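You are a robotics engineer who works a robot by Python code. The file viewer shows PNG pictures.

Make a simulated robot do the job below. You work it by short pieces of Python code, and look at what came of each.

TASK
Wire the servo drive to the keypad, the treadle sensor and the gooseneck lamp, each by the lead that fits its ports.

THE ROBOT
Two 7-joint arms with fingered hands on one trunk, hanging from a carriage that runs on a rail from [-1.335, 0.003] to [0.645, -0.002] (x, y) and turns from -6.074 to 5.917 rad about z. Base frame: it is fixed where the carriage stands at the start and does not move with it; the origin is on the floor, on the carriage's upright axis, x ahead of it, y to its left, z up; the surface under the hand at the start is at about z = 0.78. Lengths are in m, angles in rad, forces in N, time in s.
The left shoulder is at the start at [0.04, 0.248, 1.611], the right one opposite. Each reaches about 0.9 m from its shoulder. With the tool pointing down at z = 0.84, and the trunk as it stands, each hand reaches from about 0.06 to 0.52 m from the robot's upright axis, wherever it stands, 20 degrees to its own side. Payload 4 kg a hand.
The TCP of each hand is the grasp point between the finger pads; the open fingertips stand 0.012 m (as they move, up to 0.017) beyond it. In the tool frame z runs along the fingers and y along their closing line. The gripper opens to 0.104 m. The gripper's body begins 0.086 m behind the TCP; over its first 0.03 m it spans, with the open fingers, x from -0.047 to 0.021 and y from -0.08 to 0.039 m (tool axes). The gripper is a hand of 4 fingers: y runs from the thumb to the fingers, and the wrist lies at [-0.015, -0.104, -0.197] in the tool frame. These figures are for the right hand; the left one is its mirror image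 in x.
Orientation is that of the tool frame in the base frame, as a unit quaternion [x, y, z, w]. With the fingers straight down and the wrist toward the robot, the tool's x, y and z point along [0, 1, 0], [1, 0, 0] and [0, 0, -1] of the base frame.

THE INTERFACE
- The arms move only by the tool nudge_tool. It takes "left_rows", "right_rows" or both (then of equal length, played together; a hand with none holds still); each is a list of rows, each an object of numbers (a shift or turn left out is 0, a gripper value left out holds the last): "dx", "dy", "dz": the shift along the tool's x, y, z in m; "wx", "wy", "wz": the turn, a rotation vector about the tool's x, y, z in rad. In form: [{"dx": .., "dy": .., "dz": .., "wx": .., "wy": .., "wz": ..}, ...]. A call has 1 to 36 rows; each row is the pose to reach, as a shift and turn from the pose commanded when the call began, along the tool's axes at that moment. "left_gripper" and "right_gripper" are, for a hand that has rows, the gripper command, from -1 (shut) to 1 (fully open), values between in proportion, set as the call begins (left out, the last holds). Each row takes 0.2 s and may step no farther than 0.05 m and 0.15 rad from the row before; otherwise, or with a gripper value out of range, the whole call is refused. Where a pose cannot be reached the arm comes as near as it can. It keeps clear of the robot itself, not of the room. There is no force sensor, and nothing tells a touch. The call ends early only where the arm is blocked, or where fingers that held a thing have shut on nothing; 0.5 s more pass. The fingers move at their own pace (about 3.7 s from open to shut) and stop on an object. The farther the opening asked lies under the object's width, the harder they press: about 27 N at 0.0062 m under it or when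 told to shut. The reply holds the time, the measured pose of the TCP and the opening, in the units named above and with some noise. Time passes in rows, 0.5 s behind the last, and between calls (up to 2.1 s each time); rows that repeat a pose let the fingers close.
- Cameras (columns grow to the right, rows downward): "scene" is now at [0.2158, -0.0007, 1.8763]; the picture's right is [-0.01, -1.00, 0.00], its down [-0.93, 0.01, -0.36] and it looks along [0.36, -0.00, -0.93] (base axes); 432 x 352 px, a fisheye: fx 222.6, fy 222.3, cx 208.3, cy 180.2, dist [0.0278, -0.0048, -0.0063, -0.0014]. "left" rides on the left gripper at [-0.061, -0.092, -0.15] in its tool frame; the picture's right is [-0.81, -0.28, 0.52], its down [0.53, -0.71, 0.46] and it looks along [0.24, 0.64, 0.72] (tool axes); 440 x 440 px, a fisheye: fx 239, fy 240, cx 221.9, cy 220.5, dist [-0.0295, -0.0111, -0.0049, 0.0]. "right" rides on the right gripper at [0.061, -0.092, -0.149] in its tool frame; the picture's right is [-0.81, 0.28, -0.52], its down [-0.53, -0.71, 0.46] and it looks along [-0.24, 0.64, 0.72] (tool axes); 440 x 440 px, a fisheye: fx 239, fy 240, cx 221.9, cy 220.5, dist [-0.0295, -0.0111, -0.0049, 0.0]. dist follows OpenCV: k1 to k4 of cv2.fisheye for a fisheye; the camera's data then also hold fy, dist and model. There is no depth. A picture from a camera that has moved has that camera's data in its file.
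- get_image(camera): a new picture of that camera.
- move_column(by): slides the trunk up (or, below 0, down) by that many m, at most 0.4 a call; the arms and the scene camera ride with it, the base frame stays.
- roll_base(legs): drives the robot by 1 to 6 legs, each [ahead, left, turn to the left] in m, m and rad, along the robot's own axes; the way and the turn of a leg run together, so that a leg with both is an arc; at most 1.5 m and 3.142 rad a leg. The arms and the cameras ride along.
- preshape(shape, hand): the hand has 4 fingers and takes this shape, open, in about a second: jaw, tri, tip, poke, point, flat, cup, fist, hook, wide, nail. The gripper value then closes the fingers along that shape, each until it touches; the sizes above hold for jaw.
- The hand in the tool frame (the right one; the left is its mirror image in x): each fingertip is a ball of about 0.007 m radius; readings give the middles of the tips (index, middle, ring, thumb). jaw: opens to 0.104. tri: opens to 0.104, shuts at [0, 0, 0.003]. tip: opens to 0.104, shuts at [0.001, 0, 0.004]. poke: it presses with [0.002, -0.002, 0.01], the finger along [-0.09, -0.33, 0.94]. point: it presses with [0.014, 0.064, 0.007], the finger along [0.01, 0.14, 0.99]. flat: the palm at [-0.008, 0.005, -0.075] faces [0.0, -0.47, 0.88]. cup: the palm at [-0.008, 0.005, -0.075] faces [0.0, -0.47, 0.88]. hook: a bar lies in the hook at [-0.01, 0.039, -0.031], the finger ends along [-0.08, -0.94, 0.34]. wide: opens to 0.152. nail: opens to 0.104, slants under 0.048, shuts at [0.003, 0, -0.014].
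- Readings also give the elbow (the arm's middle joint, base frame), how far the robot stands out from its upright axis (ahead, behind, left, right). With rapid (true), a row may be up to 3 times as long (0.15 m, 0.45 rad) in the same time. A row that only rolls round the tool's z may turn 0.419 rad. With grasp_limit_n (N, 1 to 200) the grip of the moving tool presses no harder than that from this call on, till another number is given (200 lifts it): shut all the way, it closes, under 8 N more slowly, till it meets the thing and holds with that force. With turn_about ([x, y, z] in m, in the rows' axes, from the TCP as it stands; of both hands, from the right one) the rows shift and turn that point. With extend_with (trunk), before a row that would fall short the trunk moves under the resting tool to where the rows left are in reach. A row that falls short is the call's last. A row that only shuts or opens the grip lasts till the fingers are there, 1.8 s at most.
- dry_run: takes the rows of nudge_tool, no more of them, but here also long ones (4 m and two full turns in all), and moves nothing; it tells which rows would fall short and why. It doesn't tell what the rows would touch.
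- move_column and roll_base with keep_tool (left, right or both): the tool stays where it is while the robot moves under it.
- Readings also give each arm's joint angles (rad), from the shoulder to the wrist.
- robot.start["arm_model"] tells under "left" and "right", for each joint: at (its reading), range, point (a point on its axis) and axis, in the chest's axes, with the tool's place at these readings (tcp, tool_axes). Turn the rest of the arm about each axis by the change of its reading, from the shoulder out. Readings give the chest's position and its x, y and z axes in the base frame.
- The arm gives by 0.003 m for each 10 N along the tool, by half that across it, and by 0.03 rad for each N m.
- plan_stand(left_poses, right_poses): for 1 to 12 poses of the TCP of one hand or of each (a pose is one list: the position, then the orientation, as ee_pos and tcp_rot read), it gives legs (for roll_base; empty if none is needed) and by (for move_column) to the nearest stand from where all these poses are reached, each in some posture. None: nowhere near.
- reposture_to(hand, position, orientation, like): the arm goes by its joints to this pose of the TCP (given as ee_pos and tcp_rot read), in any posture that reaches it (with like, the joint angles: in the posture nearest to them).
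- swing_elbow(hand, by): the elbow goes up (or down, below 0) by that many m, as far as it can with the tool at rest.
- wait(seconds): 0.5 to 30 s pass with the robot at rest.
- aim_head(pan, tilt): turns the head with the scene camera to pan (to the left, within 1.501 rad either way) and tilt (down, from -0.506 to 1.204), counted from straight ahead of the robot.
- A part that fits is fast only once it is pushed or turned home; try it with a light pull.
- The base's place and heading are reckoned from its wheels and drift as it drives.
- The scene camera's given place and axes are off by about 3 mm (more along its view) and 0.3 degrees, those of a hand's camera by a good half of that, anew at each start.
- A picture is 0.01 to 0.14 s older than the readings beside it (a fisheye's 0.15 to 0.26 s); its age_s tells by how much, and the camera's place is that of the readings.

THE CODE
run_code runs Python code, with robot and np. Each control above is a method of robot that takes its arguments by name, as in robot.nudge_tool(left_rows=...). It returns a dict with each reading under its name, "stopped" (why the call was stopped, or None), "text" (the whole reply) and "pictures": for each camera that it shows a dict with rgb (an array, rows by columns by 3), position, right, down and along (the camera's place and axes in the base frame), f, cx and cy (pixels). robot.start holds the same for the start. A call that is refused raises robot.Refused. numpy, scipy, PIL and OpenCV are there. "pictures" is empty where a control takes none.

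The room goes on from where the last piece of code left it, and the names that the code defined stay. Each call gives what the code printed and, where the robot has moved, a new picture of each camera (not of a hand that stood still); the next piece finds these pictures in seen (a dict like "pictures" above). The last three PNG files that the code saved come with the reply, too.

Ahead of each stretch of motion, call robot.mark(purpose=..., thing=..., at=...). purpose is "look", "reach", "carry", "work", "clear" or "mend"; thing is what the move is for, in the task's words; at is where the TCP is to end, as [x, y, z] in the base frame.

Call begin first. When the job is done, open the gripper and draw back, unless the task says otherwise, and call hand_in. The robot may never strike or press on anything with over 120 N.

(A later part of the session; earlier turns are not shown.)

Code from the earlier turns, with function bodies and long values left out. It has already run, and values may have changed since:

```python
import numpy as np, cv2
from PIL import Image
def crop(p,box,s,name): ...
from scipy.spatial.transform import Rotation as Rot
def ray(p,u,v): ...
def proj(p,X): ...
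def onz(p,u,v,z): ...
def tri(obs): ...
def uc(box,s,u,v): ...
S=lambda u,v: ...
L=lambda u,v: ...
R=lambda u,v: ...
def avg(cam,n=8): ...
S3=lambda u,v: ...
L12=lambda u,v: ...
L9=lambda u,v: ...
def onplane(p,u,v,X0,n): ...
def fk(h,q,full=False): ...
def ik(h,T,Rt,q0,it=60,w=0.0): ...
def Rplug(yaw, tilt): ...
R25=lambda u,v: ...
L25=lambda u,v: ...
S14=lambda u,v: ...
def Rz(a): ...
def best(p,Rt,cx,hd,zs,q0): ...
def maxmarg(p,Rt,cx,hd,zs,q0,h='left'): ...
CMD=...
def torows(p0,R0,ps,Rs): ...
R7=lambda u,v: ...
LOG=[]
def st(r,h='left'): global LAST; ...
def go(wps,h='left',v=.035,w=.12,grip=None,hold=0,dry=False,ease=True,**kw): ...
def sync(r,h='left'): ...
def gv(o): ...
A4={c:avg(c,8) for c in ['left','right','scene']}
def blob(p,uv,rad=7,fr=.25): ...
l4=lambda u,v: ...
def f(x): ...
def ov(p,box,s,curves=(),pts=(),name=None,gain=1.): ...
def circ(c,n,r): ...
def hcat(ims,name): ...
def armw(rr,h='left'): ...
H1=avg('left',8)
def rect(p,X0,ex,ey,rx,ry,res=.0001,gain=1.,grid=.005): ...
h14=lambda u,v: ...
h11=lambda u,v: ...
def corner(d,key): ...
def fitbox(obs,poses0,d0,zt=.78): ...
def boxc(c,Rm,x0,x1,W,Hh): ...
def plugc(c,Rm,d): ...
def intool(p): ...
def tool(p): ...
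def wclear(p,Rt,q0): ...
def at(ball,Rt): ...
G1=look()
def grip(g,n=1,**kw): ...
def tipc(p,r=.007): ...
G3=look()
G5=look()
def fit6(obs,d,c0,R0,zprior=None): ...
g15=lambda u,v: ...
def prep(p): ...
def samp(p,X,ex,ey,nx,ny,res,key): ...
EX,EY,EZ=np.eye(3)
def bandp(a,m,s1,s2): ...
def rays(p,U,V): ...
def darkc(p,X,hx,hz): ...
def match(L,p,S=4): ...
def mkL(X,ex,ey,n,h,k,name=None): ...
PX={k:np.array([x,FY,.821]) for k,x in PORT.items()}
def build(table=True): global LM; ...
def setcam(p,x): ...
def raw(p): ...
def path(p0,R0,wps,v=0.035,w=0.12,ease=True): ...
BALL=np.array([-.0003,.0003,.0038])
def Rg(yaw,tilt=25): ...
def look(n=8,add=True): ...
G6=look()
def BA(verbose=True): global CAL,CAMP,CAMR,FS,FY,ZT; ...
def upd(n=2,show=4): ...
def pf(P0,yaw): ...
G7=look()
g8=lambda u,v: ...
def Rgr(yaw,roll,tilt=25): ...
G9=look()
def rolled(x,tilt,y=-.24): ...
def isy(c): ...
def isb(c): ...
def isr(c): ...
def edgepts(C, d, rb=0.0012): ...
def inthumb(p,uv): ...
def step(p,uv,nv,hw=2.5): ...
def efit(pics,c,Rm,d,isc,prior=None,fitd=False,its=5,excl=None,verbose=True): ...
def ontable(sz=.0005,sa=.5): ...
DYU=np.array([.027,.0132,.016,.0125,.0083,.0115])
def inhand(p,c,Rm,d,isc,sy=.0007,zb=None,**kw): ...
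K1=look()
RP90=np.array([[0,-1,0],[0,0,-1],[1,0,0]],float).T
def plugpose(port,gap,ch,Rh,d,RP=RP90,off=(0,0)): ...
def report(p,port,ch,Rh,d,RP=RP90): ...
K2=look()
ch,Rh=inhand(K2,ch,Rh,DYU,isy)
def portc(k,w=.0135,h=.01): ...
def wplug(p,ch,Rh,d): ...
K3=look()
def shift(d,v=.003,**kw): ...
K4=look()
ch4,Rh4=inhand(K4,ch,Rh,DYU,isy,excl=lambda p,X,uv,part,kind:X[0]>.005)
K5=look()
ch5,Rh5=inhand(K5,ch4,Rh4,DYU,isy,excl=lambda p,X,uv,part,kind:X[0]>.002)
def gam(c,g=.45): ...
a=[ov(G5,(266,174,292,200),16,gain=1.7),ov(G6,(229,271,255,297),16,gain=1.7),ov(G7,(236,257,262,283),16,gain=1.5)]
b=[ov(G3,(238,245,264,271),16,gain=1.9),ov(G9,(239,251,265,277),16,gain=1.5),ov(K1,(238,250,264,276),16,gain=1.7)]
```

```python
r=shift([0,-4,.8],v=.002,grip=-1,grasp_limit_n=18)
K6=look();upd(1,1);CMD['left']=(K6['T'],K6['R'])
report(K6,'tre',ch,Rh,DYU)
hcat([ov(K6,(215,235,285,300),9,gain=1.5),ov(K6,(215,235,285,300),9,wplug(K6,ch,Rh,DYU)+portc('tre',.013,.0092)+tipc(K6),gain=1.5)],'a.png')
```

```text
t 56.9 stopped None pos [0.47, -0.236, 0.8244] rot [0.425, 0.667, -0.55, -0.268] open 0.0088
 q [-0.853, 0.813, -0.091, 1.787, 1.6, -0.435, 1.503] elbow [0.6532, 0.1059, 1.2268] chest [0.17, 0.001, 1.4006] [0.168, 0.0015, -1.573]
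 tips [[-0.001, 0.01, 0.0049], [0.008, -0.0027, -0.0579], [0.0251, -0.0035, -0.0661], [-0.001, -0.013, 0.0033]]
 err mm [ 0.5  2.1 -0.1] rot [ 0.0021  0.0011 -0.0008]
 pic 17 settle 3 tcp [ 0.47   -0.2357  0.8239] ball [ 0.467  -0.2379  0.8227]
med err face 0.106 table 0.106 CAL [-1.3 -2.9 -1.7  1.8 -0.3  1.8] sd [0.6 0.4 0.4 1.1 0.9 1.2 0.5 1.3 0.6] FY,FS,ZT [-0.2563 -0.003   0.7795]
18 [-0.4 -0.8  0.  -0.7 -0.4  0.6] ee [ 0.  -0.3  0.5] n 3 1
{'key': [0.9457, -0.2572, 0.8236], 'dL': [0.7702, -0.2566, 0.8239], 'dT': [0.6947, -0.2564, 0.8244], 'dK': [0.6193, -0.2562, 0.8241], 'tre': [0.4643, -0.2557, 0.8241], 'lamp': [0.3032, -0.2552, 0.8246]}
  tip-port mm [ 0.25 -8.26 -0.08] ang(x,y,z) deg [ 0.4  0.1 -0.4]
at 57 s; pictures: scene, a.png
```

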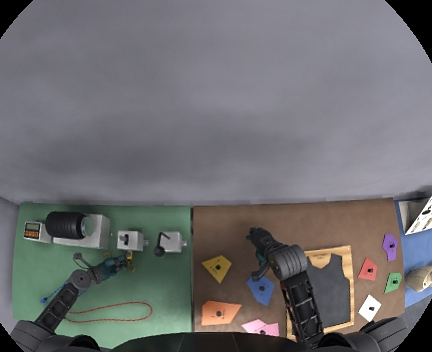

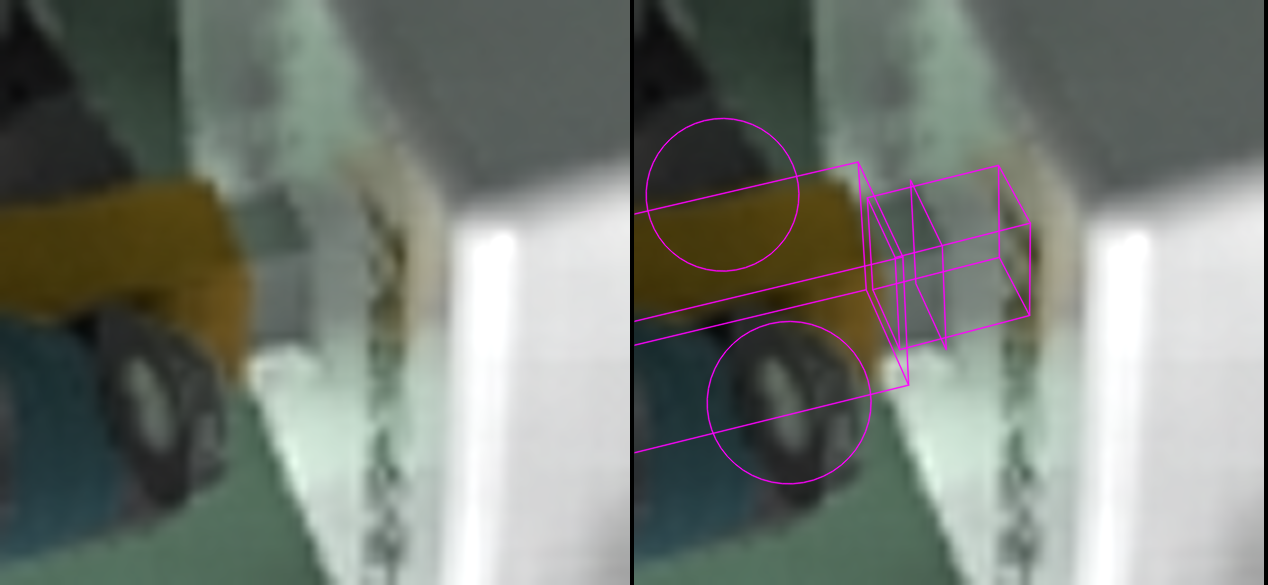

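```python
r=shift([0,-5.5,.2],v=.002)
K7=look();upd(1,1);CMD['left']=(K7['T'],K7['R'])
report(K7,'tre',ch,Rh,DYU)
hcat([ov(K7,(215,235,285,300),9,gain=1.5),ov(K7,(215,235,285,300),9,wplug(K7,ch,Rh,DYU)+portc('tre',.013,.0092)+tipc(K7),gain=1.5)],'a.png')
```

```text
t 58.0 stopped None pos [0.4696, -0.2374, 0.8247] rot [0.424, 0.668, -0.549, -0.271] open 0.0088
 q [-0.843, 0.819, -0.094, 1.785, 1.595, -0.442, 1.515] elbow [0.6516, 0.1038, 1.2295] chest [0.1703, 0.0014, 1.4004] [0.168, 0.0016, -1.573]
 tips [[-0.001, 0.01, 0.0049], [0.008, -0.0027, -0.0579], [0.0251, -0.0035, -0.0661], [0.0002, -0.0124, 0.0017]]
 err mm [0.1 4.7 0.5] rot [ 0.007   0.0043 -0.0011]
 pic 18 settle 1 tcp [ 0.4695 -0.2378  0.8247] ball [ 0.4666 -0.24    0.8234]
med err face 0.112 table 0.108 CAL [-1.4 -2.8 -1.8  1.8 -0.1  1.9] sd [0.6 0.4 0.4 1.1 0.9 1.2 0.5 1.3 0.5] FY,FS,ZT [-0.2562 -0.003   0.7796]
19 [ 0.3 -0.1 -0.8 -0.7 -0.7 -1. ] ee [0.1 0.4 0. ] n 4 3
{'key': [0.9458, -0.2571, 0.8237], 'dL': [0.7702, -0.2565, 0.824], 'dT': [0.6948, -0.2563, 0.8245], 'dK': [0.6193, -0.2561, 0.8242], 'tre': [0.4644, -0.2556, 0.8243], 'lamp': [0.3035, -0.2552, 0.8245]}
  tip-port mm [ 0.34 -9.71 -0.4 ] ang(x,y,z) deg [ 0.7  0.2 -0.5]
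at 58 s; pictures: scene, a.png
```

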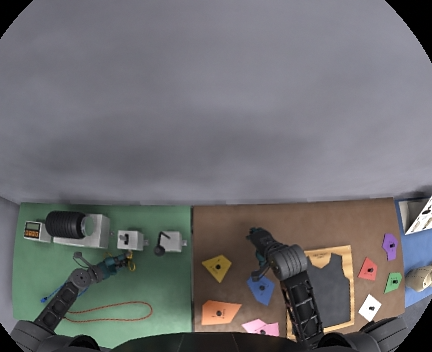

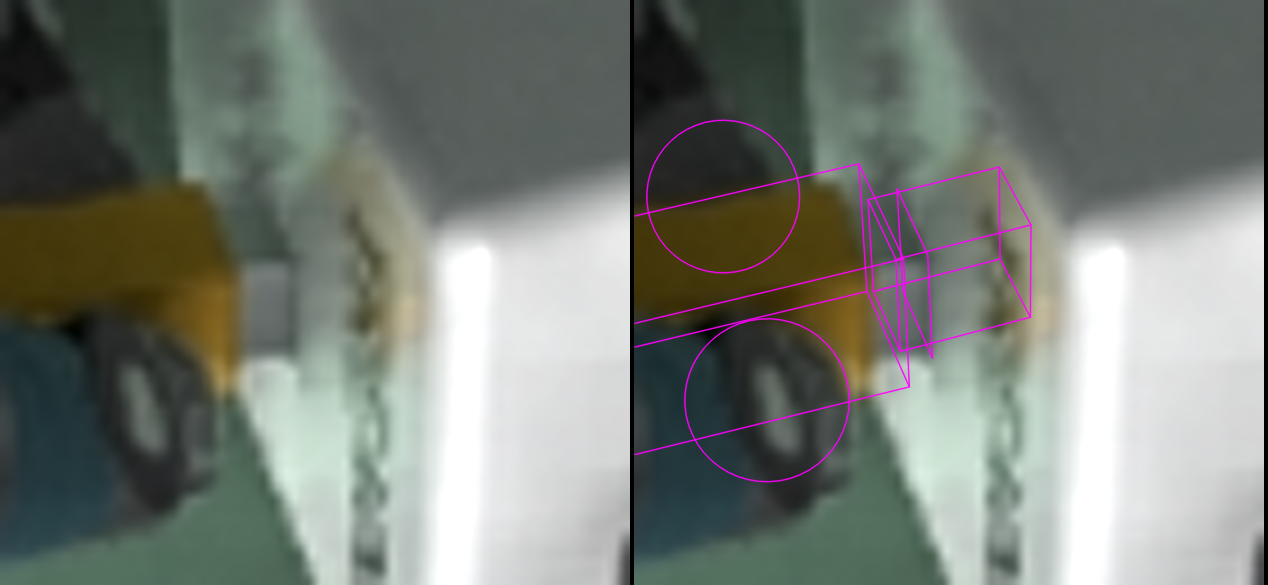

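```python
r=shift([0,-4,.4],v=.002)
K8=look();upd(1,1);CMD['left']=(K8['T'],K8['R'])
report(K8,'tre',ch,Rh,DYU)
hcat([ov(p,(220,240,268,295),9,gain=1.5) for p in (K6,K7,K8)],'a.png')
```

```text
t 59.0 stopped None pos [0.4712, -0.2401, 0.8232] rot [0.424, 0.669, -0.548, -0.271] open 0.0089
 q [-0.833, 0.822, -0.098, 1.782, 1.592, -0.447, 1.527] elbow [0.6541, 0.1056, 1.2276] chest [0.1705, 0.0017, 1.4004] [0.1681, 0.0015, -1.573]
 tips [[-0.0011, 0.0106, 0.0045], [0.008, -0.0027, -0.0579], [0.0251, -0.0035, -0.0661], [0.0036, -0.0114, 0.0025]]
 err mm [ 1.4  1.8 -1.1] rot [0.0039 0.0006 0.0014]
 pic 19 settle 3 tcp [ 0.4694 -0.2393  0.8236] ball [ 0.4665 -0.2415  0.8224]
med err face 0.109 table 0.119 CAL [-1.2 -2.9 -1.7  1.8 -0.2  2.1] sd [0.5 0.4 0.4 1.1 0.9 1.2 0.5 1.3 0.5] FY,FS,ZT [-0.2562 -0.0031  0.7796]
20 [ 0.5 -0.1  0.1 -0.5  0.2 -0.4] ee [ 1.8 -0.8 -0.4] n 4 1
{'key': [0.9455, -0.2571, 0.8237], 'dL': [0.7701, -0.2565, 0.824], 'dT': [0.6947, -0.2563, 0.8245], 'dK': [0.6193, -0.2561, 0.8241], 'tre': [0.4643, -0.2556, 0.8242], 'lamp': [0.3033, -0.2551, 0.8246]}
  tip-port mm [  0.57 -11.24  -0.52] ang(x,y,z) deg [ 0.9  0.3 -0.6]
at 59 s; pictures: scene, a.png
```

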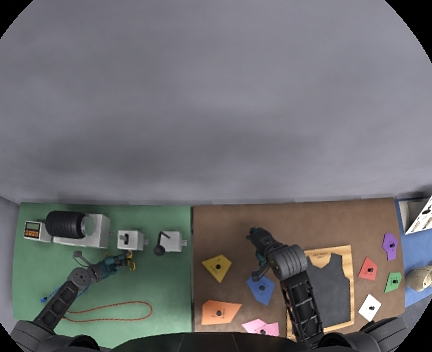

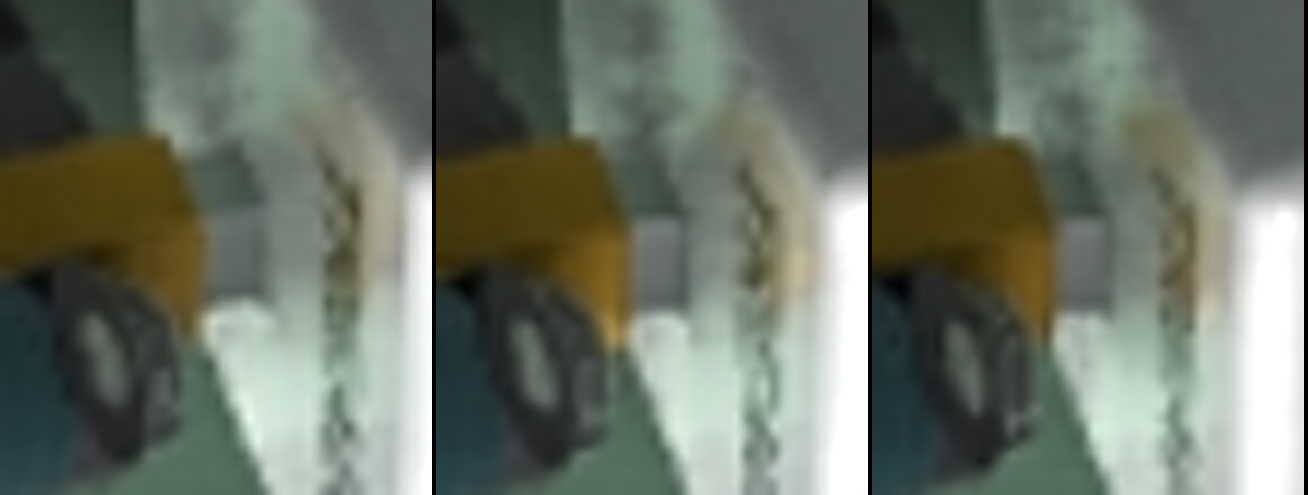

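```python
def turn(rv,d=(0,0,0),about=None,v=.002,w=.04,**kw):
    T,Rt=CMD['left'];A=T+Rt@BALL if about is None else np.array(about);Q=Rot.from_rotvec(np.radians(rv)).as_matrix()
    return go([(A+Q@(T-A)+np.array(d)*1e-3,Q@Rt)],v=v,w=w,**kw)
r=turn([6,0,0],[-.3,.5,1.5],w=.035)
K9=look();upd(1,1);CMD['left']=(K9['T'],K9['R'])
report(K9,'tre',ch,Rh,DYU)
hcat([ov(p,(215,235,285,300),9,[[PX['tre']+[0,y,0] for y in(0,.04)]],gain=1.5) for p in (K8,K9)],'a.png')
```

```text
t 60.2 stopped None pos [0.4712, -0.2409, 0.8255] rot [0.409, 0.695, -0.513, -0.292] open 0.0088
 q [-0.805, 0.895, -0.131, 1.808, 1.492, -0.496, 1.742] elbow [0.6693, 0.0877, 1.2359] chest [0.1703, 0.0014, 1.4004] [0.168, 0.0015, -1.573]
 tips [[-0.0007, 0.012, 0.0052], [0.008, -0.0027, -0.0579], [0.0251, -0.0035, -0.0661], [0.0037, -0.0114, 0.0013]]
 err mm [ 1.6 -1.8  0. ] rot [-0.0026 -0.0014  0.0025]
 pic 20 settle 4 tcp [ 0.4698 -0.2417  0.8258] ball [ 0.4669 -0.2437  0.8244]
med err face 0.114 table 0.111 CAL [-1.2 -2.8 -1.7  1.9 -0.1  2.1] sd [0.5 0.4 0.4 1.  0.9 1.2 0.5 1.3 0.5] FY,FS,ZT [-0.2561 -0.003   0.7795]
21 [ 0.5 -0.3 -0.2 -0.6 -0.2  0.2] ee [ 1.4  0.8 -0.3] n 2 1
{'key': [0.9454, -0.257, 0.8237], 'dL': [0.7701, -0.2565, 0.824], 'dT': [0.6946, -0.2562, 0.8245], 'dK': [0.6192, -0.256, 0.824], 'tre': [0.4644, -0.2555, 0.8242], 'lamp': [0.3033, -0.2551, 0.8245]}
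  tip-port mm [  0.91 -13.71  -1.45] ang(x,y,z) deg [ 6.7  0.3 -0.6]
at 60 s; pictures: scene, left, a.png
```

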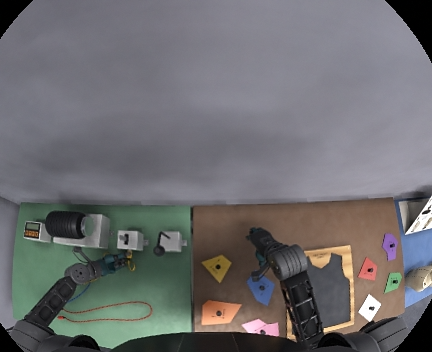

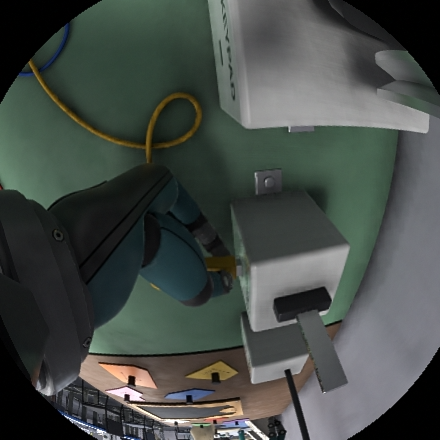

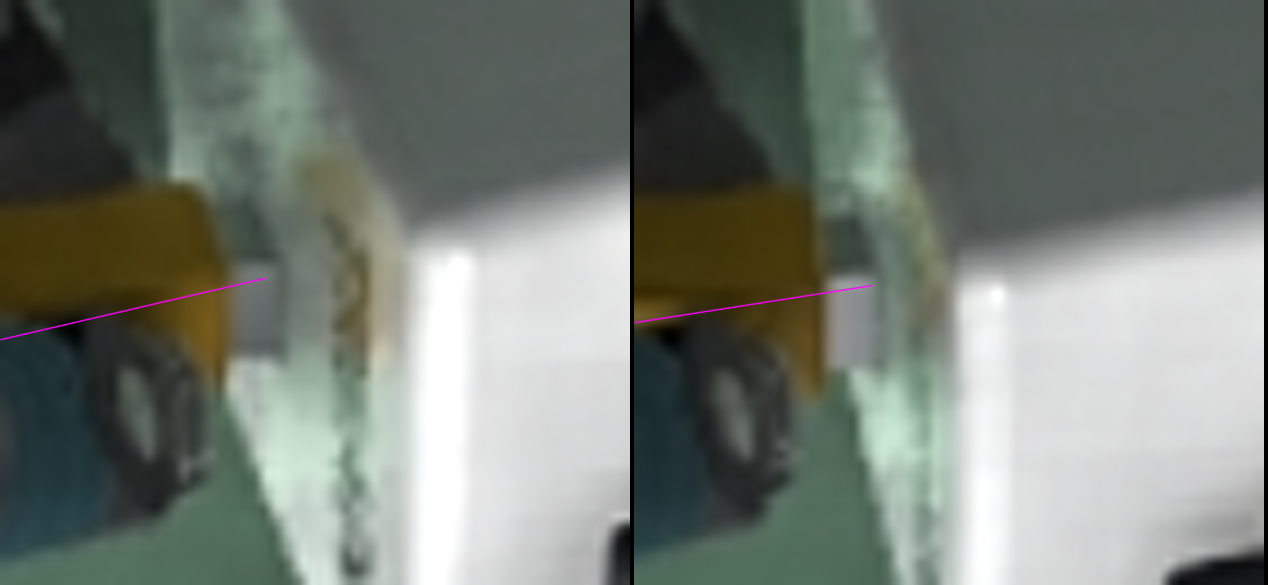

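```python
r=turn([-2,0,0],[0,11,-.3],v=.004)
K10=look();upd(1,1);CMD['left']=(K10['T'],K10['R'])
report(K10,'tre',ch,Rh,DYU)
c10,R10=inhand(K10,ch4,Rh4,DYU,isy,excl=lambda p,X,uv,part,kind:X[0]>.002);report(K10,'tre',c10,R10,DYU)
def seat(k,gap,d,RP=RP90): return boxc(PX[k]+[0,gap,0],RP,-d[0],0,d[1],d[2])
hcat([ov(K10,(205,235,275,300),9,gain=1.5),ov(K10,(205,235,275,300),9,seat('tre',.004,DYU)+portc('tre',.013,.0092),gain=1.5)],'a.png')
```

```text
t 61.4 stopped None pos [0.4703, -0.2398, 0.8278] rot [0.415, 0.686, -0.526, -0.284] open 0.0088
 q [-0.834, 0.876, -0.117, 1.81, 1.518, -0.461, 1.679] elbow [0.666, 0.0908, 1.2367] chest [0.1703, 0.0003, 1.402] [0.168, 0.0015, -1.573]
 tips [[-0.0007, 0.012, 0.0052], [0.008, -0.0027, -0.0579], [0.0251, -0.0035, -0.0661], [0.0024, -0.0111, 0.0016]]
 err mm [-0.1 -8.9  2.6] rot [-0.0019 -0.0022  0.0033]
t: 61.4
left_ee_pos: [0.4703, -0.2398, 0.8278]
left_tcp_rot: [0.415, 0.686, -0.526, -0.284]
left_opening: 0.0088
left_shape: tip
left_fingertips: [[-0.0007, 0.012, 0.0052], [0.008, -0.0027, -0.0579], [0.0251, -0.0035, -0.0661], [0.0024, -0.0111, 0.0016]]
left_joint angles: [-0.834, 0.876, -0.117, 1.81, 1.518, -0.461, 1.679]
left_elbow: [0.666, 0.0908, 1.2367]
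right_ee_pos: [0.008, -0.2456, 0.9165]
right_tcp_rot: [0.981, 0.141, -0.009, -0.136]
right_opening: 0.1037
right_shape: jaw
right_fingertips: [[0.0065, 0.0587, 0.0025], [-0.0113, 0.0585, 0.004], [-0.0284, 0.0588, 0.0002], [0.0001, -0.0592, 0.0019]]
right_joint angles: [-0.654, 0.173, -0.244, 2.349, 0.002, -1.302, 0.012]
right_elbow: [-0.1275, 0.1318, 1.1283]
left joints allow a turn about the tool's z of: [0.349, -2.443]
trunk travel left (down, up): [-0.523, 0.24]
robot x, y, heading: [0.168, 0.0015, -1.573]
stands out: [0.331, 0.207, 0.573, 0.359]
chest position: [0.1703, 0.0003, 1.402]
chest axes: [[-0.0052, -1.0, -0.0006], [1.0, -0.0052, -0.0001], [0.0001, -0.0006, 1.0]]
head pan, tilt: [-0.012, 1.201]
 pic 21 settle 4 tcp [ 0.4691 -0.2406  0.8261] ball [ 0.4662 -0.2426  0.8247]
med err face 0.11 table 0.123 CAL [-1.2 -2.8 -1.7  1.8 -0.1  2.2] sd [0.5 0.4 0.4 1.  0.9 1.2 0.5 1.3 0.5] FY,FS,ZT [-0.2561 -0.0032  0.7796]
22 [ 0.8  0.8  0.4 -0.4  0.  -0.6] ee [1.2 0.8 1.7] n 2 2
{'key': [0.9454, -0.257, 0.8237], 'dL': [0.7701, -0.2565, 0.824], 'dT': [0.6946, -0.2562, 0.8245], 'dK': [0.6192, -0.256, 0.824], 'tre': [0.4643, -0.2555, 0.8242], 'lamp': [0.3035, -0.255, 0.8246]}
  tip-port mm [  0.52 -11.59   0.44] ang(x,y,z) deg [ 4.5  0.1 -0.4]
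c [-0.0099 -0.0019  0.0117] ypr [-167.5  -28.6  170. ] d [27.  13.2 16.  12.5  8.3 11.5] n 8 rms 0.33 sd [8.6 2.2 5.1] [4.8 6.  4.4]
  balls in plug frame [-13.6  11.4   2. ] [-13.6 -12.2   2. ]
  tip-port mm [  0.   -11.11   2.33] ang(x,y,z) deg [ -5.1 -11.9  -0.8]
at 61 s; pictures: scene, left, a.png
```

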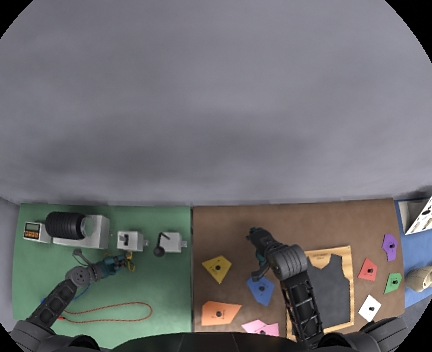

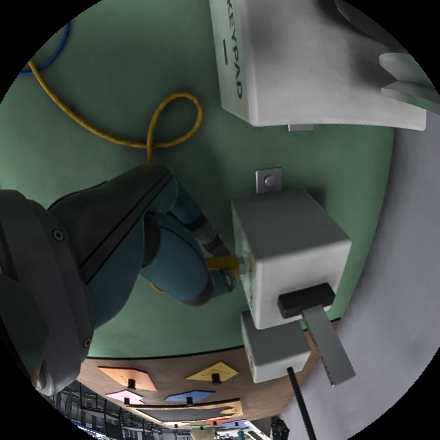

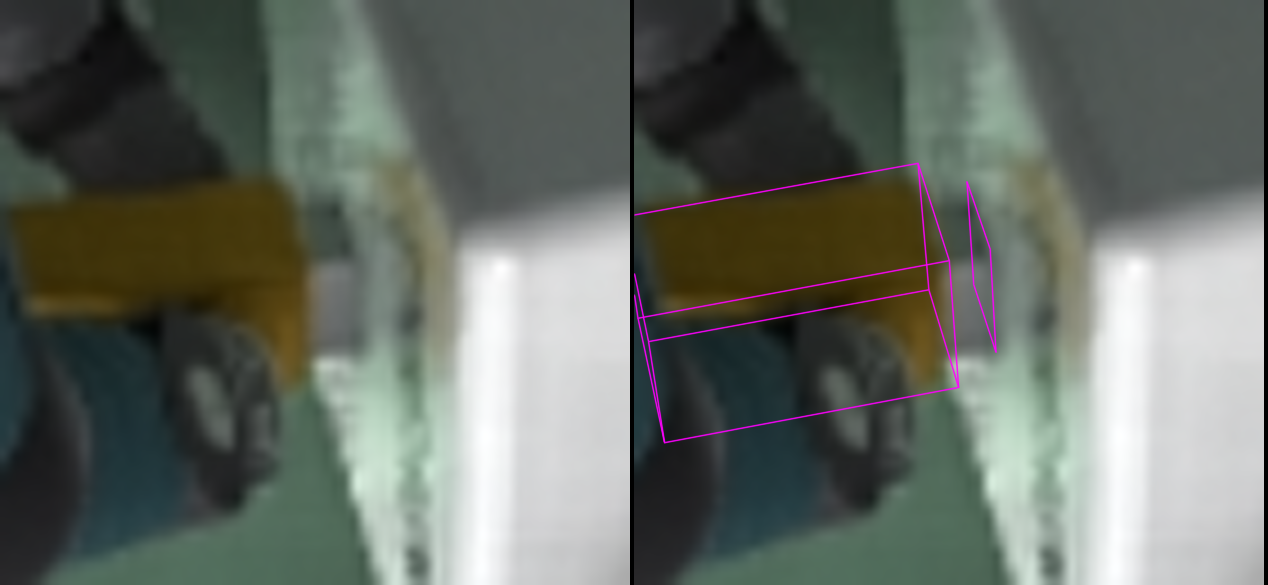

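```python
def cock(p,k,isc,d,RP=RP90,gap=.004,xs=np.linspace(-.022,-.003,12)):
    # offsets of the body's index-side silhouette from that of a square-seated plug
    c=PX[k]+[0,gap,0];C=RP.T@(p['position']-c);out=[]
    for x in xs:
        X=np.array([x,d[1]/2-.0012,d[2]/2-.0012]);m=np.cross(EX,C-X);m/=np.linalg.norm(m);m*=np.sign(m[1]);X=X+.0012*m
        uv=proj(p,c+RP@X);nv=proj(p,c+RP@(X+m*1e-3))-uv;sc_=np.linalg.norm(nv);nv/=sc_
        s=0
        for hw in(4,2.2):s+=step(p,uv+s*nv,nv,hw)[0]
        out.append(s/sc_)
    a,b=np.polyfit(xs*1e3,out,1);print('  cock deg (+ = tip toward index side)',np.degrees(a).round(1),'front offset mm',b.round(2))
for p in (K3,K4,K5,K6,K7,K8,K9,K10):cock(p,'tre',isy,DYU,gap={id(K3):.014,id(K4):.009,id(K5):.008}.get(id(p),.0045))
r=turn([6,0,0],[0,0,0],about=PX['tre'],w=.035)
K11=look();upd(1,1);CMD['left']=(K11['T'],K11['R'])
report(K11,'tre',ch,Rh,DYU);cock(K11,'tre',isy,DYU)
hcat([ov(K11,(205,235,275,300),9,gain=1.5),ov(K11,(205,235,275,300),9,seat('tre',.004,DYU)+portc('tre',.013,.0092),gain=1.5)],'a.png')
```

```text
cock deg (+ = tip toward index side) -0.2 front offset mm 0.33
  cock deg (+ = tip toward index side) -1.5 front offset mm -0.29
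  cock deg (+ = tip toward index side) -4.4 front offset mm 0.16
  cock deg (+ = tip toward index side) -3.3 front offset mm 0.04
  cock deg (+ = tip toward index side) -4.5 front offset mm -0.08
  cock deg (+ = tip toward index side) -4.8 front offset mm 0.19
  cock deg (+ = tip toward index side) -6.1 front offset mm -0.14
  cock deg (+ = tip toward index side) -4.4 front offset mm -0.67
t 62.6 stopped None pos [0.4691, -0.239, 0.828] rot [0.399, 0.711, -0.493, -0.302] open 0.0087
 q [-0.81, 0.929, -0.138, 1.833, 1.438, -0.524, 1.859] elbow [0.6775, 0.0771, 1.2441] chest [0.1702, 0.0002, 1.402] [0.168, 0.0015, -1.573]
 tips [[-0.0007, 0.012, 0.0052], [0.008, -0.0027, -0.0579], [0.0251, -0.0035, -0.0661], [0.0024, -0.0111, 0.0016]]
 err mm [-0.8  1.1 -0.1] rot [-0.0079  0.001   0.0055]
 pic 22 settle 3 tcp [ 0.4691 -0.2386  0.8272] ball [ 0.4662 -0.2405  0.8257]
med err face 0.11 table 0.116 CAL [-1.3 -2.6 -1.7  2.  -0.   2.2] sd [0.5 0.4 0.4 1.1 0.9 1.2 0.5 1.3 0.5] FY,FS,ZT [-0.256  -0.003   0.7796]
23 [ 0.8 -1.2 -0.2 -0.  -1.1 -1.3] ee [ 0.  -0.4  0.8] n 1 1
{'key': [0.9454, -0.2569, 0.8238], 'dL': [0.77, -0.2564, 0.8242], 'dT': [0.6947, -0.2562, 0.8245], 'dK': [0.6192, -0.2559, 0.8242], 'tre': [0.4645, -0.2555, 0.8243], 'lamp': [0.3035, -0.255, 0.8246]}
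  tip-port mm [  0.49 -11.34  -1.84] ang(x,y,z) deg [10.1  0.2 -0.2]
  cock deg (+ = tip toward index side) -1.8 front offset mm -0.47
at 63 s; pictures: scene, left, a.png
```

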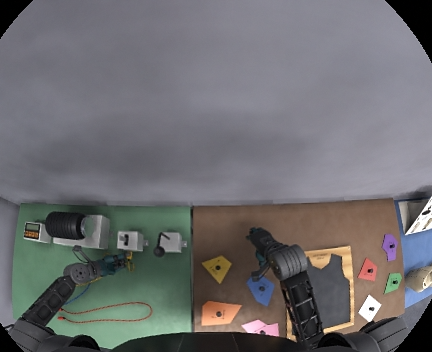

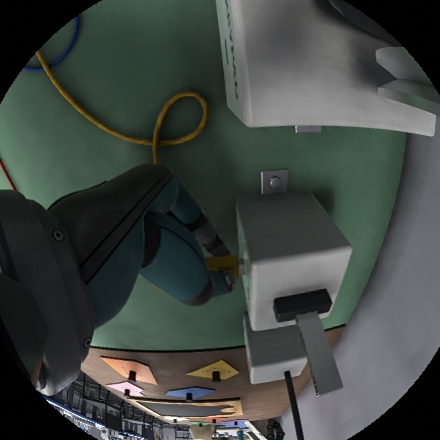

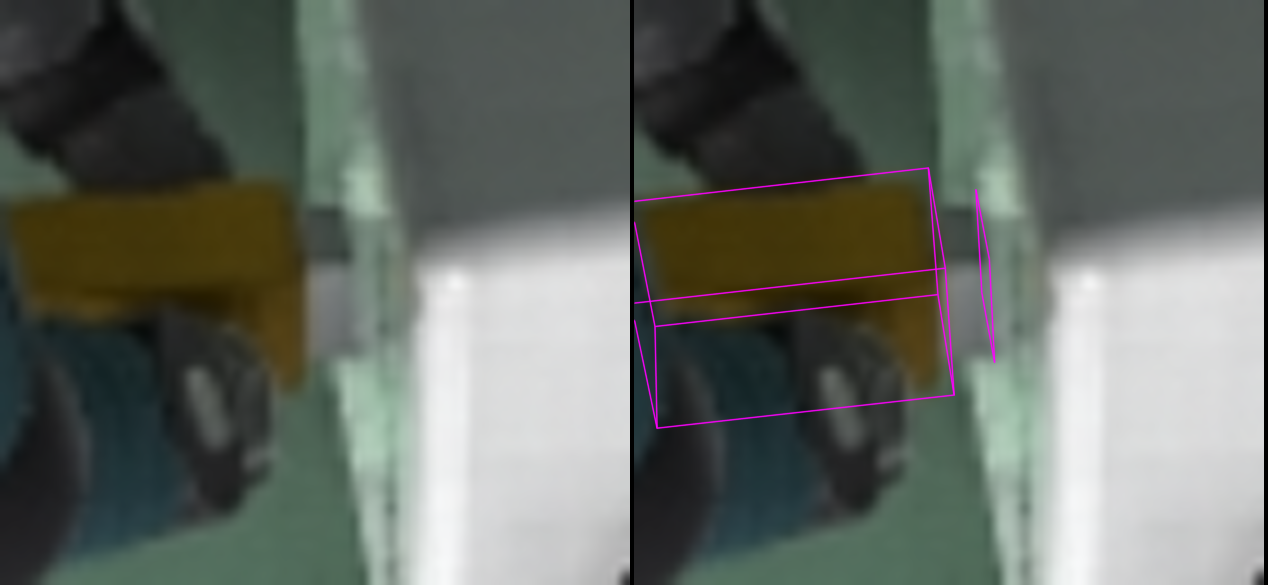

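```python
r=turn([2,0,0],[-.3,-8,1.6],v=.003)
K12=look();upd(1,1);CMD['left']=(K12['T'],K12['R'])
report(K12,'tre',ch,Rh,DYU);cock(K12,'tre',isy,DYU)
hcat([ov(K12,(205,235,275,300),9,gain=1.5),ov(K12,(205,235,275,300),9,seat('tre',.004,DYU)+portc('tre',.013,.0092),gain=1.5)],'a.png')
```

```text
t 63.9 stopped None pos [0.47, -0.2413, 0.8291] rot [0.395, 0.722, -0.476, -0.31] open 0.0081
 q [-0.782, 0.948, -0.15, 1.841, 1.398, -0.567, 1.944] elbow [0.6794, 0.0748, 1.2448] chest [0.1707, 0.0014, 1.4008] [0.1681, 0.0015, -1.573]
 tips [[-0.0017, 0.0126, 0.0048], [0.008, -0.0027, -0.0579], [0.0251, -0.0035, -0.0661], [0.0042, -0.0091, 0.0006]]
 err mm [0.4 6.5 0.5] rot [ 0.0078 -0.0034 -0.0024]
t: 63.9
left_ee_pos: [0.47, -0.2413, 0.8291]
left_tcp_rot: [0.395, 0.722, -0.476, -0.31]
left_opening: 0.0081
left_shape: tip
left_fingertips: [[-0.0017, 0.0126, 0.0048], [0.008, -0.0027, -0.0579], [0.0251, -0.0035, -0.0661], [0.0042, -0.0091, 0.0006]]
left_joint angles: [-0.782, 0.948, -0.15, 1.841, 1.398, -0.567, 1.944]
left_elbow: [0.6794, 0.0748, 1.2448]
right_ee_pos: [0.0081, -0.242, 0.9165]
right_tcp_rot: [0.981, 0.14, -0.008, -0.137]
right_opening: 0.1037
right_shape: jaw
right_fingertips: [[0.0065, 0.0587, 0.0025], [-0.0113, 0.0585, 0.004], [-0.0284, 0.0588, 0.0002], [0.0001, -0.0592, 0.0019]]
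right_joint angles: [-0.654, 0.173, -0.246, 2.349, 0.0, -1.3, 0.012]
right_elbow: [-0.1275, 0.1318, 1.1283]
left joints allow a turn about the tool's z of: [6.283, -2.269]
trunk travel left (down, up): [-0.523, 0.24]
robot x, y, heading: [0.1681, 0.0015, -1.573]
stands out: [0.329, 0.208, 0.588, 0.359]
chest position: [0.1707, 0.0014, 1.4008]
chest axes: [[-0.0049, -1.0, -0.0019], [1.0, -0.0049, 0.0002], [-0.0002, -0.0019, 1.0]]
head pan, tilt: [-0.012, 1.201]
 pic 23 settle 1 tcp [ 0.4683 -0.2419  0.8271] ball [ 0.4654 -0.2438  0.8255]
med err face 0.111 table 0.113 CAL [-1.4 -2.8 -1.7  1.5  0.   2.2] sd [0.5 0.4 0.4 1.  0.8 1.2 0.5 1.3 0.5] FY,FS,ZT [-0.2562 -0.0032  0.7798]
24 [ 1.2  1.   0.6  0.1 -0.6 -0.9] ee [1.7 0.6 2. ] n 0 1
{'key': [0.9454, -0.2572, 0.8239], 'dL': [0.7701, -0.2566, 0.8241], 'dT': [0.6947, -0.2563, 0.8246], 'dK': [0.6193, -0.2561, 0.8241], 'tre': [0.4643, -0.2556, 0.8243], 'lamp': [0.3034, -0.2551, 0.8247]}
  tip-port mm [  0.3  -12.2   -2.34] ang(x,y,z) deg [12.6 -0.1 -0.3]
  cock deg (+ = tip toward index side) -1.6 front offset mm -0.44
at 64 s; pictures: scene, left, a.png
```

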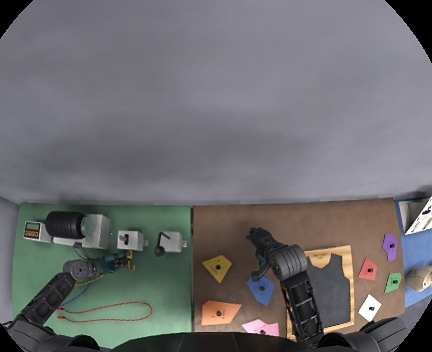

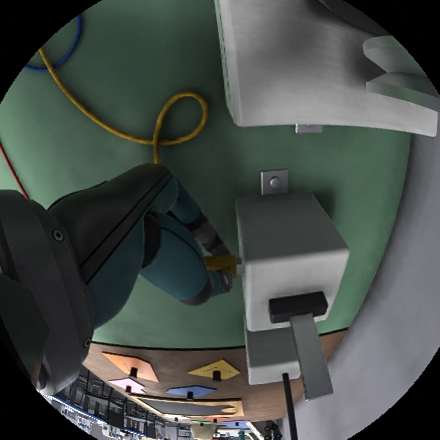

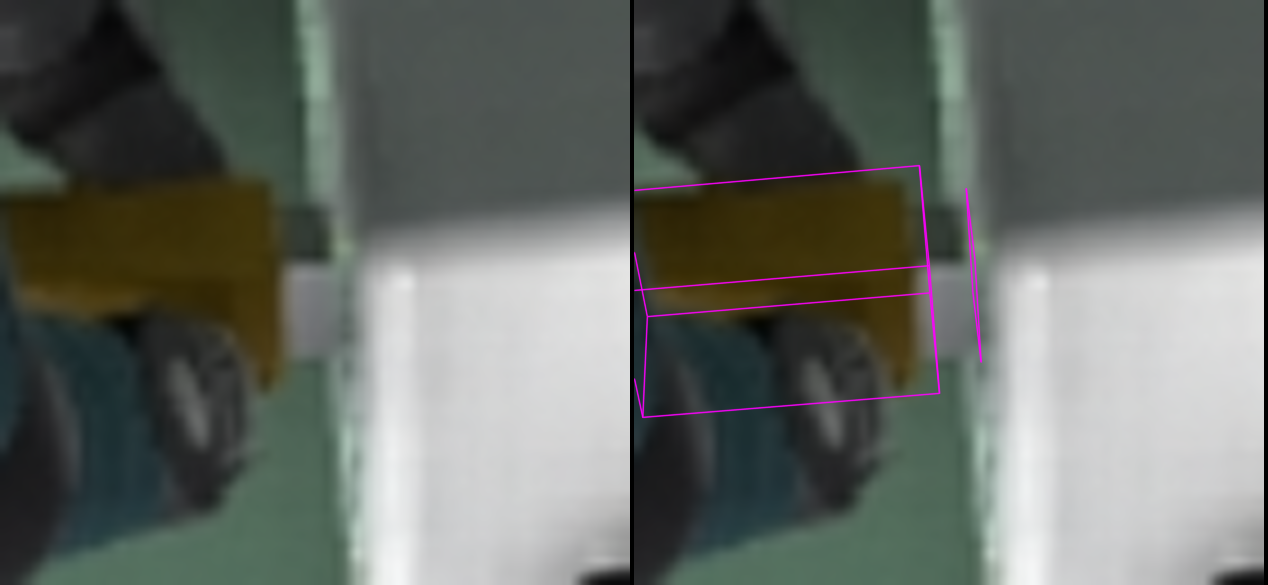

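```python
def ftilt(r): return round(np.array(r['chest axes'])[2][1]*1e3,1)
print([(l['t'],ftilt(l)) for l in LOG[-13:]])
robot.mark(purpose='work',thing='light pull on the yellow plug in the treadle sensor',at=(K12['T']+[0,.004,0]).tolist())
r=turn([-2,0,0],[.3,11,-1.6],v=.004)
K13=look();upd(1,1);CMD['left']=(K13['T'],K13['R']);print(ftilt(r))
report(K13,'tre',ch,Rh,DYU);cock(K13,'tre',isy,DYU)
hcat([ov(K13,(205,235,275,300),9,gain=1.5),ov(K13,(205,235,275,300),9,seat('tre',.004,DYU)+portc('tre',.013,.0092),gain=1.5)],'a.png')
```

```text
[(46.1, np.float64(0.1)), (50.3, np.float64(0.1)), (52.0, np.float64(0.1)), (53.2, np.float64(0.1)), (54.7, np.float64(-0.6)), (56.0, np.float64(-1.3)), (56.9, np.float64(-1.5)), (58.0, np.float64(-2.4)), (59.0, np.float64(-2.7)), (60.2, np.float64(-2.4)), (61.4, np.float64(-0.6)), (62.6, np.float64(-0.4)), (63.9, np.float64(-1.9))]
t 64.9 stopped None pos [0.47, -0.2396, 0.8288] rot [0.399, 0.714, -0.491, -0.301] open 0.0092
 q [-0.812, 0.932, -0.138, 1.841, 1.421, -0.524, 1.885] elbow [0.678, 0.0771, 1.2423] chest [0.1698, 0.0001, 1.4005] [0.168, 0.0015, -1.573]
 tips [[0.0002, 0.0128, 0.0047], [0.008, -0.0027, -0.0579], [0.0251, -0.0035, -0.0661], [0.0017, -0.0101, 0.0017]]
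 err mm [ 0.2 -9.7  2.8] rot [-0.0032  0.0018  0.0054]
t: 64.9
left_ee_pos: [0.47, -0.2396, 0.8288]
left_tcp_rot: [0.399, 0.714, -0.491, -0.301]
left_opening: 0.0092
left_shape: tip
left_fingertips: [[0.0002, 0.0128, 0.0047], [0.008, -0.0027, -0.0579], [0.0251, -0.0035, -0.0661], [0.0017, -0.0101, 0.0017]]
left_joint angles: [-0.812, 0.932, -0.138, 1.841, 1.421, -0.524, 1.885]
left_elbow: [0.678, 0.0771, 1.2423]
right_ee_pos: [0.0077, -0.2452, 0.9177]
right_tcp_rot: [0.981, 0.14, -0.009, -0.136]
right_opening: 0.1037
right_shape: jaw
right_fingertips: [[0.0065, 0.0587, 0.0025], [-0.0113, 0.0585, 0.004], [-0.0284, 0.0588, 0.0002], [0.0001, -0.0592, 0.0019]]
right_joint angles: [-0.654, 0.173, -0.244, 2.349, 0.002, -1.302, 0.012]
right_elbow: [-0.1275, 0.1318, 1.1283]
left joints allow a turn about the tool's z of: [6.283, -2.443]
trunk travel left (down, up): [-0.523, 0.24]
robot x, y, heading: [0.168, 0.0015, -1.573]
stands out: [0.331, 0.206, 0.585, 0.359]
chest position: [0.1698, 0.0001, 1.4005]
chest axes: [[-0.0052, -1.0, -0.0003], [1.0, -0.0052, -0.0001], [0.0001, -0.0003, 1.0]]
head pan, tilt: [-0.012, 1.201]
 pic 24 settle 2 tcp [ 0.4704 -0.2397  0.8289] ball [ 0.4675 -0.2416  0.8273]
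med err face 0.109 table 0.115 CAL [-1.3 -2.6 -1.7  1.9 -0.1  2.1] sd [0.5 0.4 0.4 1.  0.9 1.2 0.5 1.3 0.5] FY,FS,ZT [-0.256  -0.0029  0.7797]
25 [-1.  -1.2 -0.2 -0.3 -0.2  0.9] ee [-0.4  0.1 -0.1] n 1 1
{'key': [0.9455, -0.2569, 0.8239], 'dL': [0.7702, -0.2564, 0.8242], 'dT': [0.6948, -0.2562, 0.8246], 'dK': [0.6193, -0.2559, 0.8242], 'tre': [0.4646, -0.2555, 0.8243], 'lamp': [0.3036, -0.255, 0.8245]}
-0.3
  tip-port mm [  0.1  -12.41  -0.24] ang(x,y,z) deg [10.4  0.   0.2]
  cock deg (+ = tip toward index side) -0.9 front offset mm -0.86
at 65 s; pictures: scene, left, a.png
```

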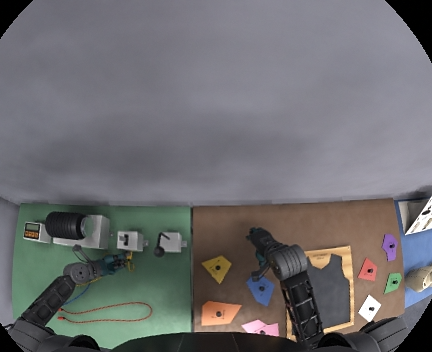

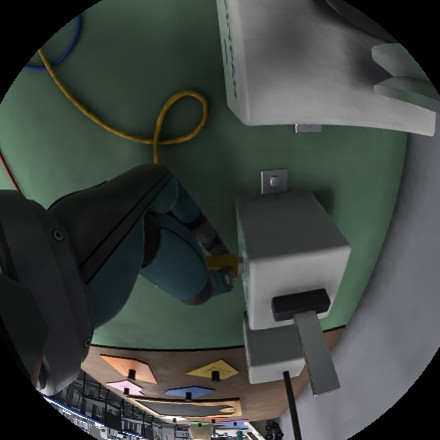

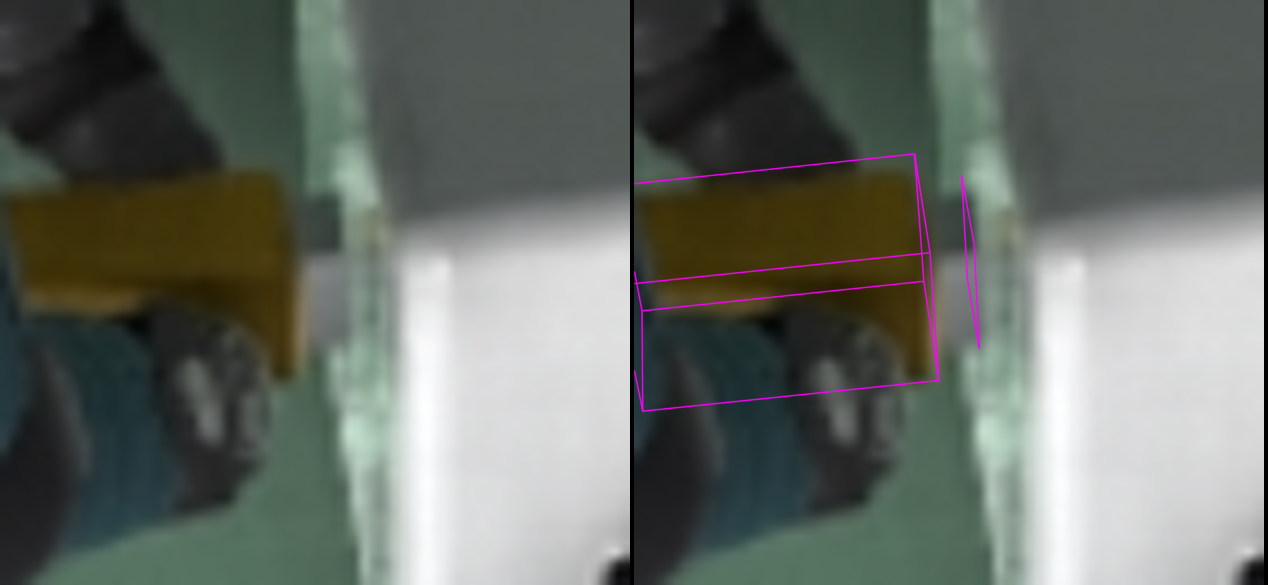

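```python
r=shift([0,5,-1.2],v=.003)
K14=look();upd(1,1);CMD['left']=(K14['T'],K14['R']);print(ftilt(r))
report(K14,'tre',ch,Rh,DYU);cock(K14,'tre',isy,DYU)
hcat([ov(K14,(205,235,275,300),9,gain=1.5),ov(K14,(205,235,275,300),9,seat('tre',.004,DYU)+portc('tre',.013,.0092),gain=1.5)],'a.png')
```

```text
t 66.1 stopped None pos [0.4695, -0.2376, 0.8299] rot [0.4, 0.71, -0.496, -0.299] open 0.0088
 q [-0.824, 0.927, -0.133, 1.84, 1.438, -0.511, 1.852] elbow [0.6769, 0.083, 1.2457] chest [0.1706, -0.0015, 1.401] [0.168, 0.0015, -1.573]
 tips [[-0.0008, 0.0121, 0.004], [0.008, -0.0027, -0.0579], [0.0251, -0.0035, -0.0661], [0.0009, -0.0106, 0.0018]]
 err mm [ 0.1 -1.8  2.4] rot [-0.0132  0.0024 -0.002 ]
 pic 25 settle 2 tcp [ 0.4698 -0.2371  0.8288] ball [ 0.4669 -0.2391  0.8273]
med err face 0.105 table 0.127 CAL [-1.3 -2.8 -1.7  1.8 -0.1  2.4] sd [0.5 0.4 0.4 1.  0.9 1.2 0.5 1.3 0.5] FY,FS,ZT [-0.2561 -0.0034  0.7797]
26 [ 0.3 -0.5 -0.3 -0.3 -1.1  0.1] ee [-0.3 -0.5  1.1] n 0 1
{'key': [0.9454, -0.2571, 0.8238], 'dL': [0.7701, -0.2565, 0.8241], 'dT': [0.6946, -0.2563, 0.8246], 'dK': [0.6193, -0.256, 0.8241], 'tre': [0.4644, -0.2555, 0.8243], 'lamp': [0.3035, -0.255, 0.8246]}
0.9
  tip-port mm [ 0.89 -9.18 -0.07] ang(x,y,z) deg [ 9.7  0.2 -0.1]
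  cock deg (+ = tip toward index side) 0.4 front offset mm -0.55
at 66 s; pictures: scene, a.png
```

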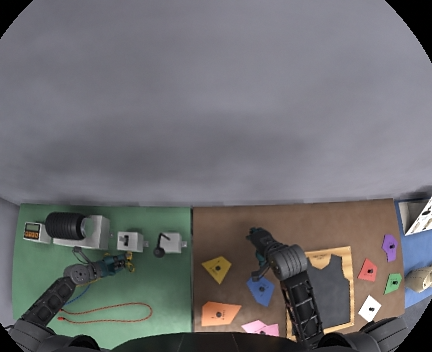

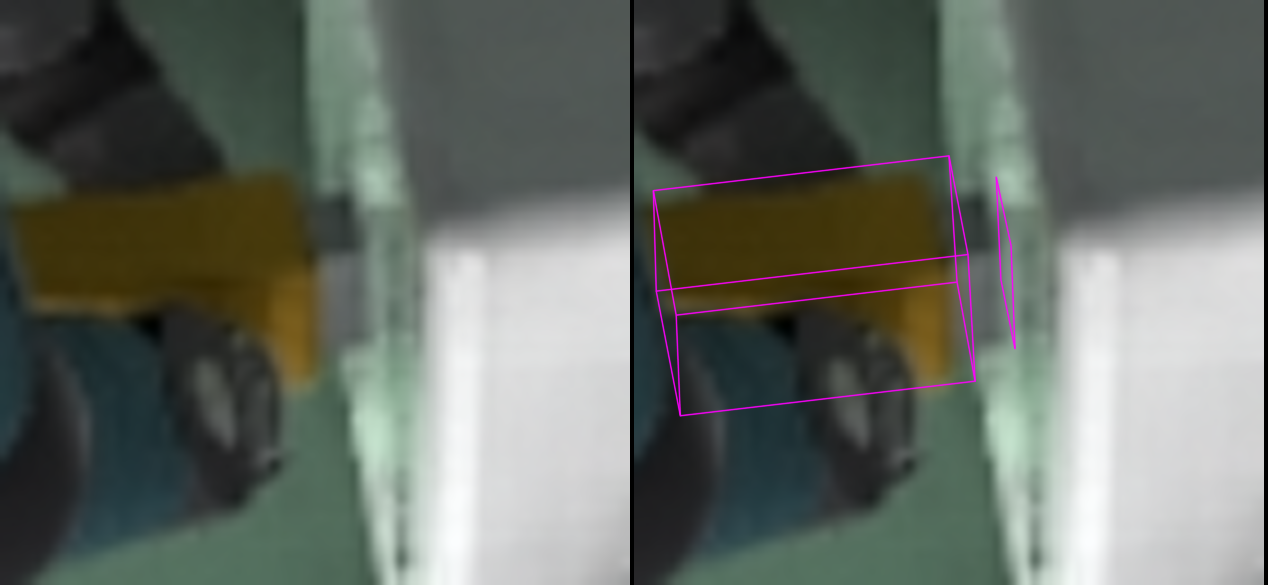

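```python
T,Rt=CMD['left']
robot.mark(purpose='clear',thing='yellow plug in the treadle sensor',at=(T-Rt[:,2]*.045+[0,.01,.02]).tolist())
r=shift([0,-3,-1],v=.003,grip=gv(.024),hold=2)
if r['left_opening']>.017:
    T,Rt=CMD['left']
    r=go([(T+[.022,.008,.003],Rt),(T+[.05,.045,.03],Rot.from_rotvec([-.15,-.15,0]).as_matrix()@Rt)],v=[.014,.025])
K15=look();upd(1,1)
print(proj(K15,PX['tre']))
def around(p,X,hw=35,hh=35):
    u,v=np.round(proj(p,X)).astype(int);u=int(np.clip(u,hw,p['rgb'].shape[1]-hw));v=int(np.clip(v,hh,p['rgb'].shape[0]-hh));return (u-hw,v-hh,u+hw,v+hh)
bx=around(K15,PX['tre']+[0,.015,0])
hcat([ov(K15,bx,9,gain=1.5),ov(K15,bx,9,seat('tre',.004,DYU)+portc('tre',.013,.0092),gain=1.5)],'a.png')
DBU=np.array([.028,.0105,.020,.012,.0045,.014])
cb2,Rb2,db=efit([H1,G1,G3,G5,G7,G9],[.892,.06,.7895],Rz(40),DBU,isb,ontable(.001),True,its=4,excl=lambda p,X,uv,part,kind:part=='T')
cb1,Rb1,db1=efit([H1,G1,G3,G5,G7,G9],[.917,.029,.7895],Rz(40),DBU,isb,ontable(.001),True,its=4,excl=lambda p,X,uv,part,kind:part=='T')
hcat([ov(p,around(p,(cb1+cb2)/2-[.005,.005,0],35,30),9,plugc(cb2,Rb2,db)+plugc(cb1,Rb1,db1),gain=1.3) for p in(H1,G1)],'b.png')
```

```text
t 68.2 stopped None pos [0.4684, -0.2381, 0.8267] rot [0.401, 0.711, -0.493, -0.302] open 0.0221
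 q [-0.815, 0.925, -0.14, 1.834, 1.433, -0.518, 1.857] elbow [0.6775, 0.0791, 1.2426] chest [0.1696, -0.0002, 1.4006] [0.168, 0.0015, -1.573]
 tips [[0.0, 0.0193, 0.0042], [0.0089, -0.0035, -0.0469], [0.0252, -0.0062, -0.0564], [0.0009, -0.0199, 0.0025]]
 err mm [-1.7  2.5 -0.9] rot [ 0.0049 -0.0016 -0.004 ]
t 70.0 stopped None pos [0.521, -0.1928, 0.8571] rot [0.459, 0.692, -0.513, -0.217] open 0.0221
 q [-1.148, 0.724, 0.211, 1.951, 1.37, -0.494, 1.599] elbow [0.6374, 0.1621, 1.2734] chest [0.1697, -0.0002, 1.4009] [0.1681, 0.0016, -1.573]
 tips [[0.0, 0.0193, 0.0042], [0.0089, -0.0035, -0.0469], [0.0252, -0.0062, -0.0564], [0.0003, -0.0201, 0.0026]]
 err mm [ 0.9  2.8 -0.5] rot [ 0.0049 -0.0031 -0.0047]
 pic 26 settle 4 tcp [ 0.5197 -0.1942  0.8558] ball [ 0.517  -0.1964  0.8542]
med err face 0.133 table 0.119 CAL [-1.3 -2.8 -1.6  2.3  0.4  2.9] sd [0.5 0.4 0.4 1.  0.8 1.1 0.5 1.2 0.5] FY,FS,ZT [-0.2562 -0.0036  0.7794]
27 [0.6 1.4 1.  1.6 1.2 1.3] ee [1.3 1.4 1.3] n 9 6
{'key': [0.9452, -0.2572, 0.8237], 'dL': [0.7698, -0.2566, 0.824], 'dT': [0.6942, -0.2563, 0.8245], 'dK': [0.6192, -0.256, 0.8242], 'tre': [0.4642, -0.2555, 0.8243], 'lamp': [0.3033, -0.2549, 0.8247]}
[280.2374 277.5225]
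c [0.8975 0.0544 0.7894] ypr [34.1 -0.2 -1.1] d [29.91 11.24 20.28 12.    4.5  14.  ] n 223 rms 0.69 sd [0.1 0.1 0.1] [0.3 0.4 0.4]
c [0.9215 0.0235 0.7893] ypr [37.4  0.2 -1.2] d [28.16 11.24 20.   12.    4.5  14.  ] n 247 rms 0.82 sd [0.1 0.1 0.1] [0.3 0.4 0.4]
at 70 s; pictures: scene, left, a.png, b.png
```

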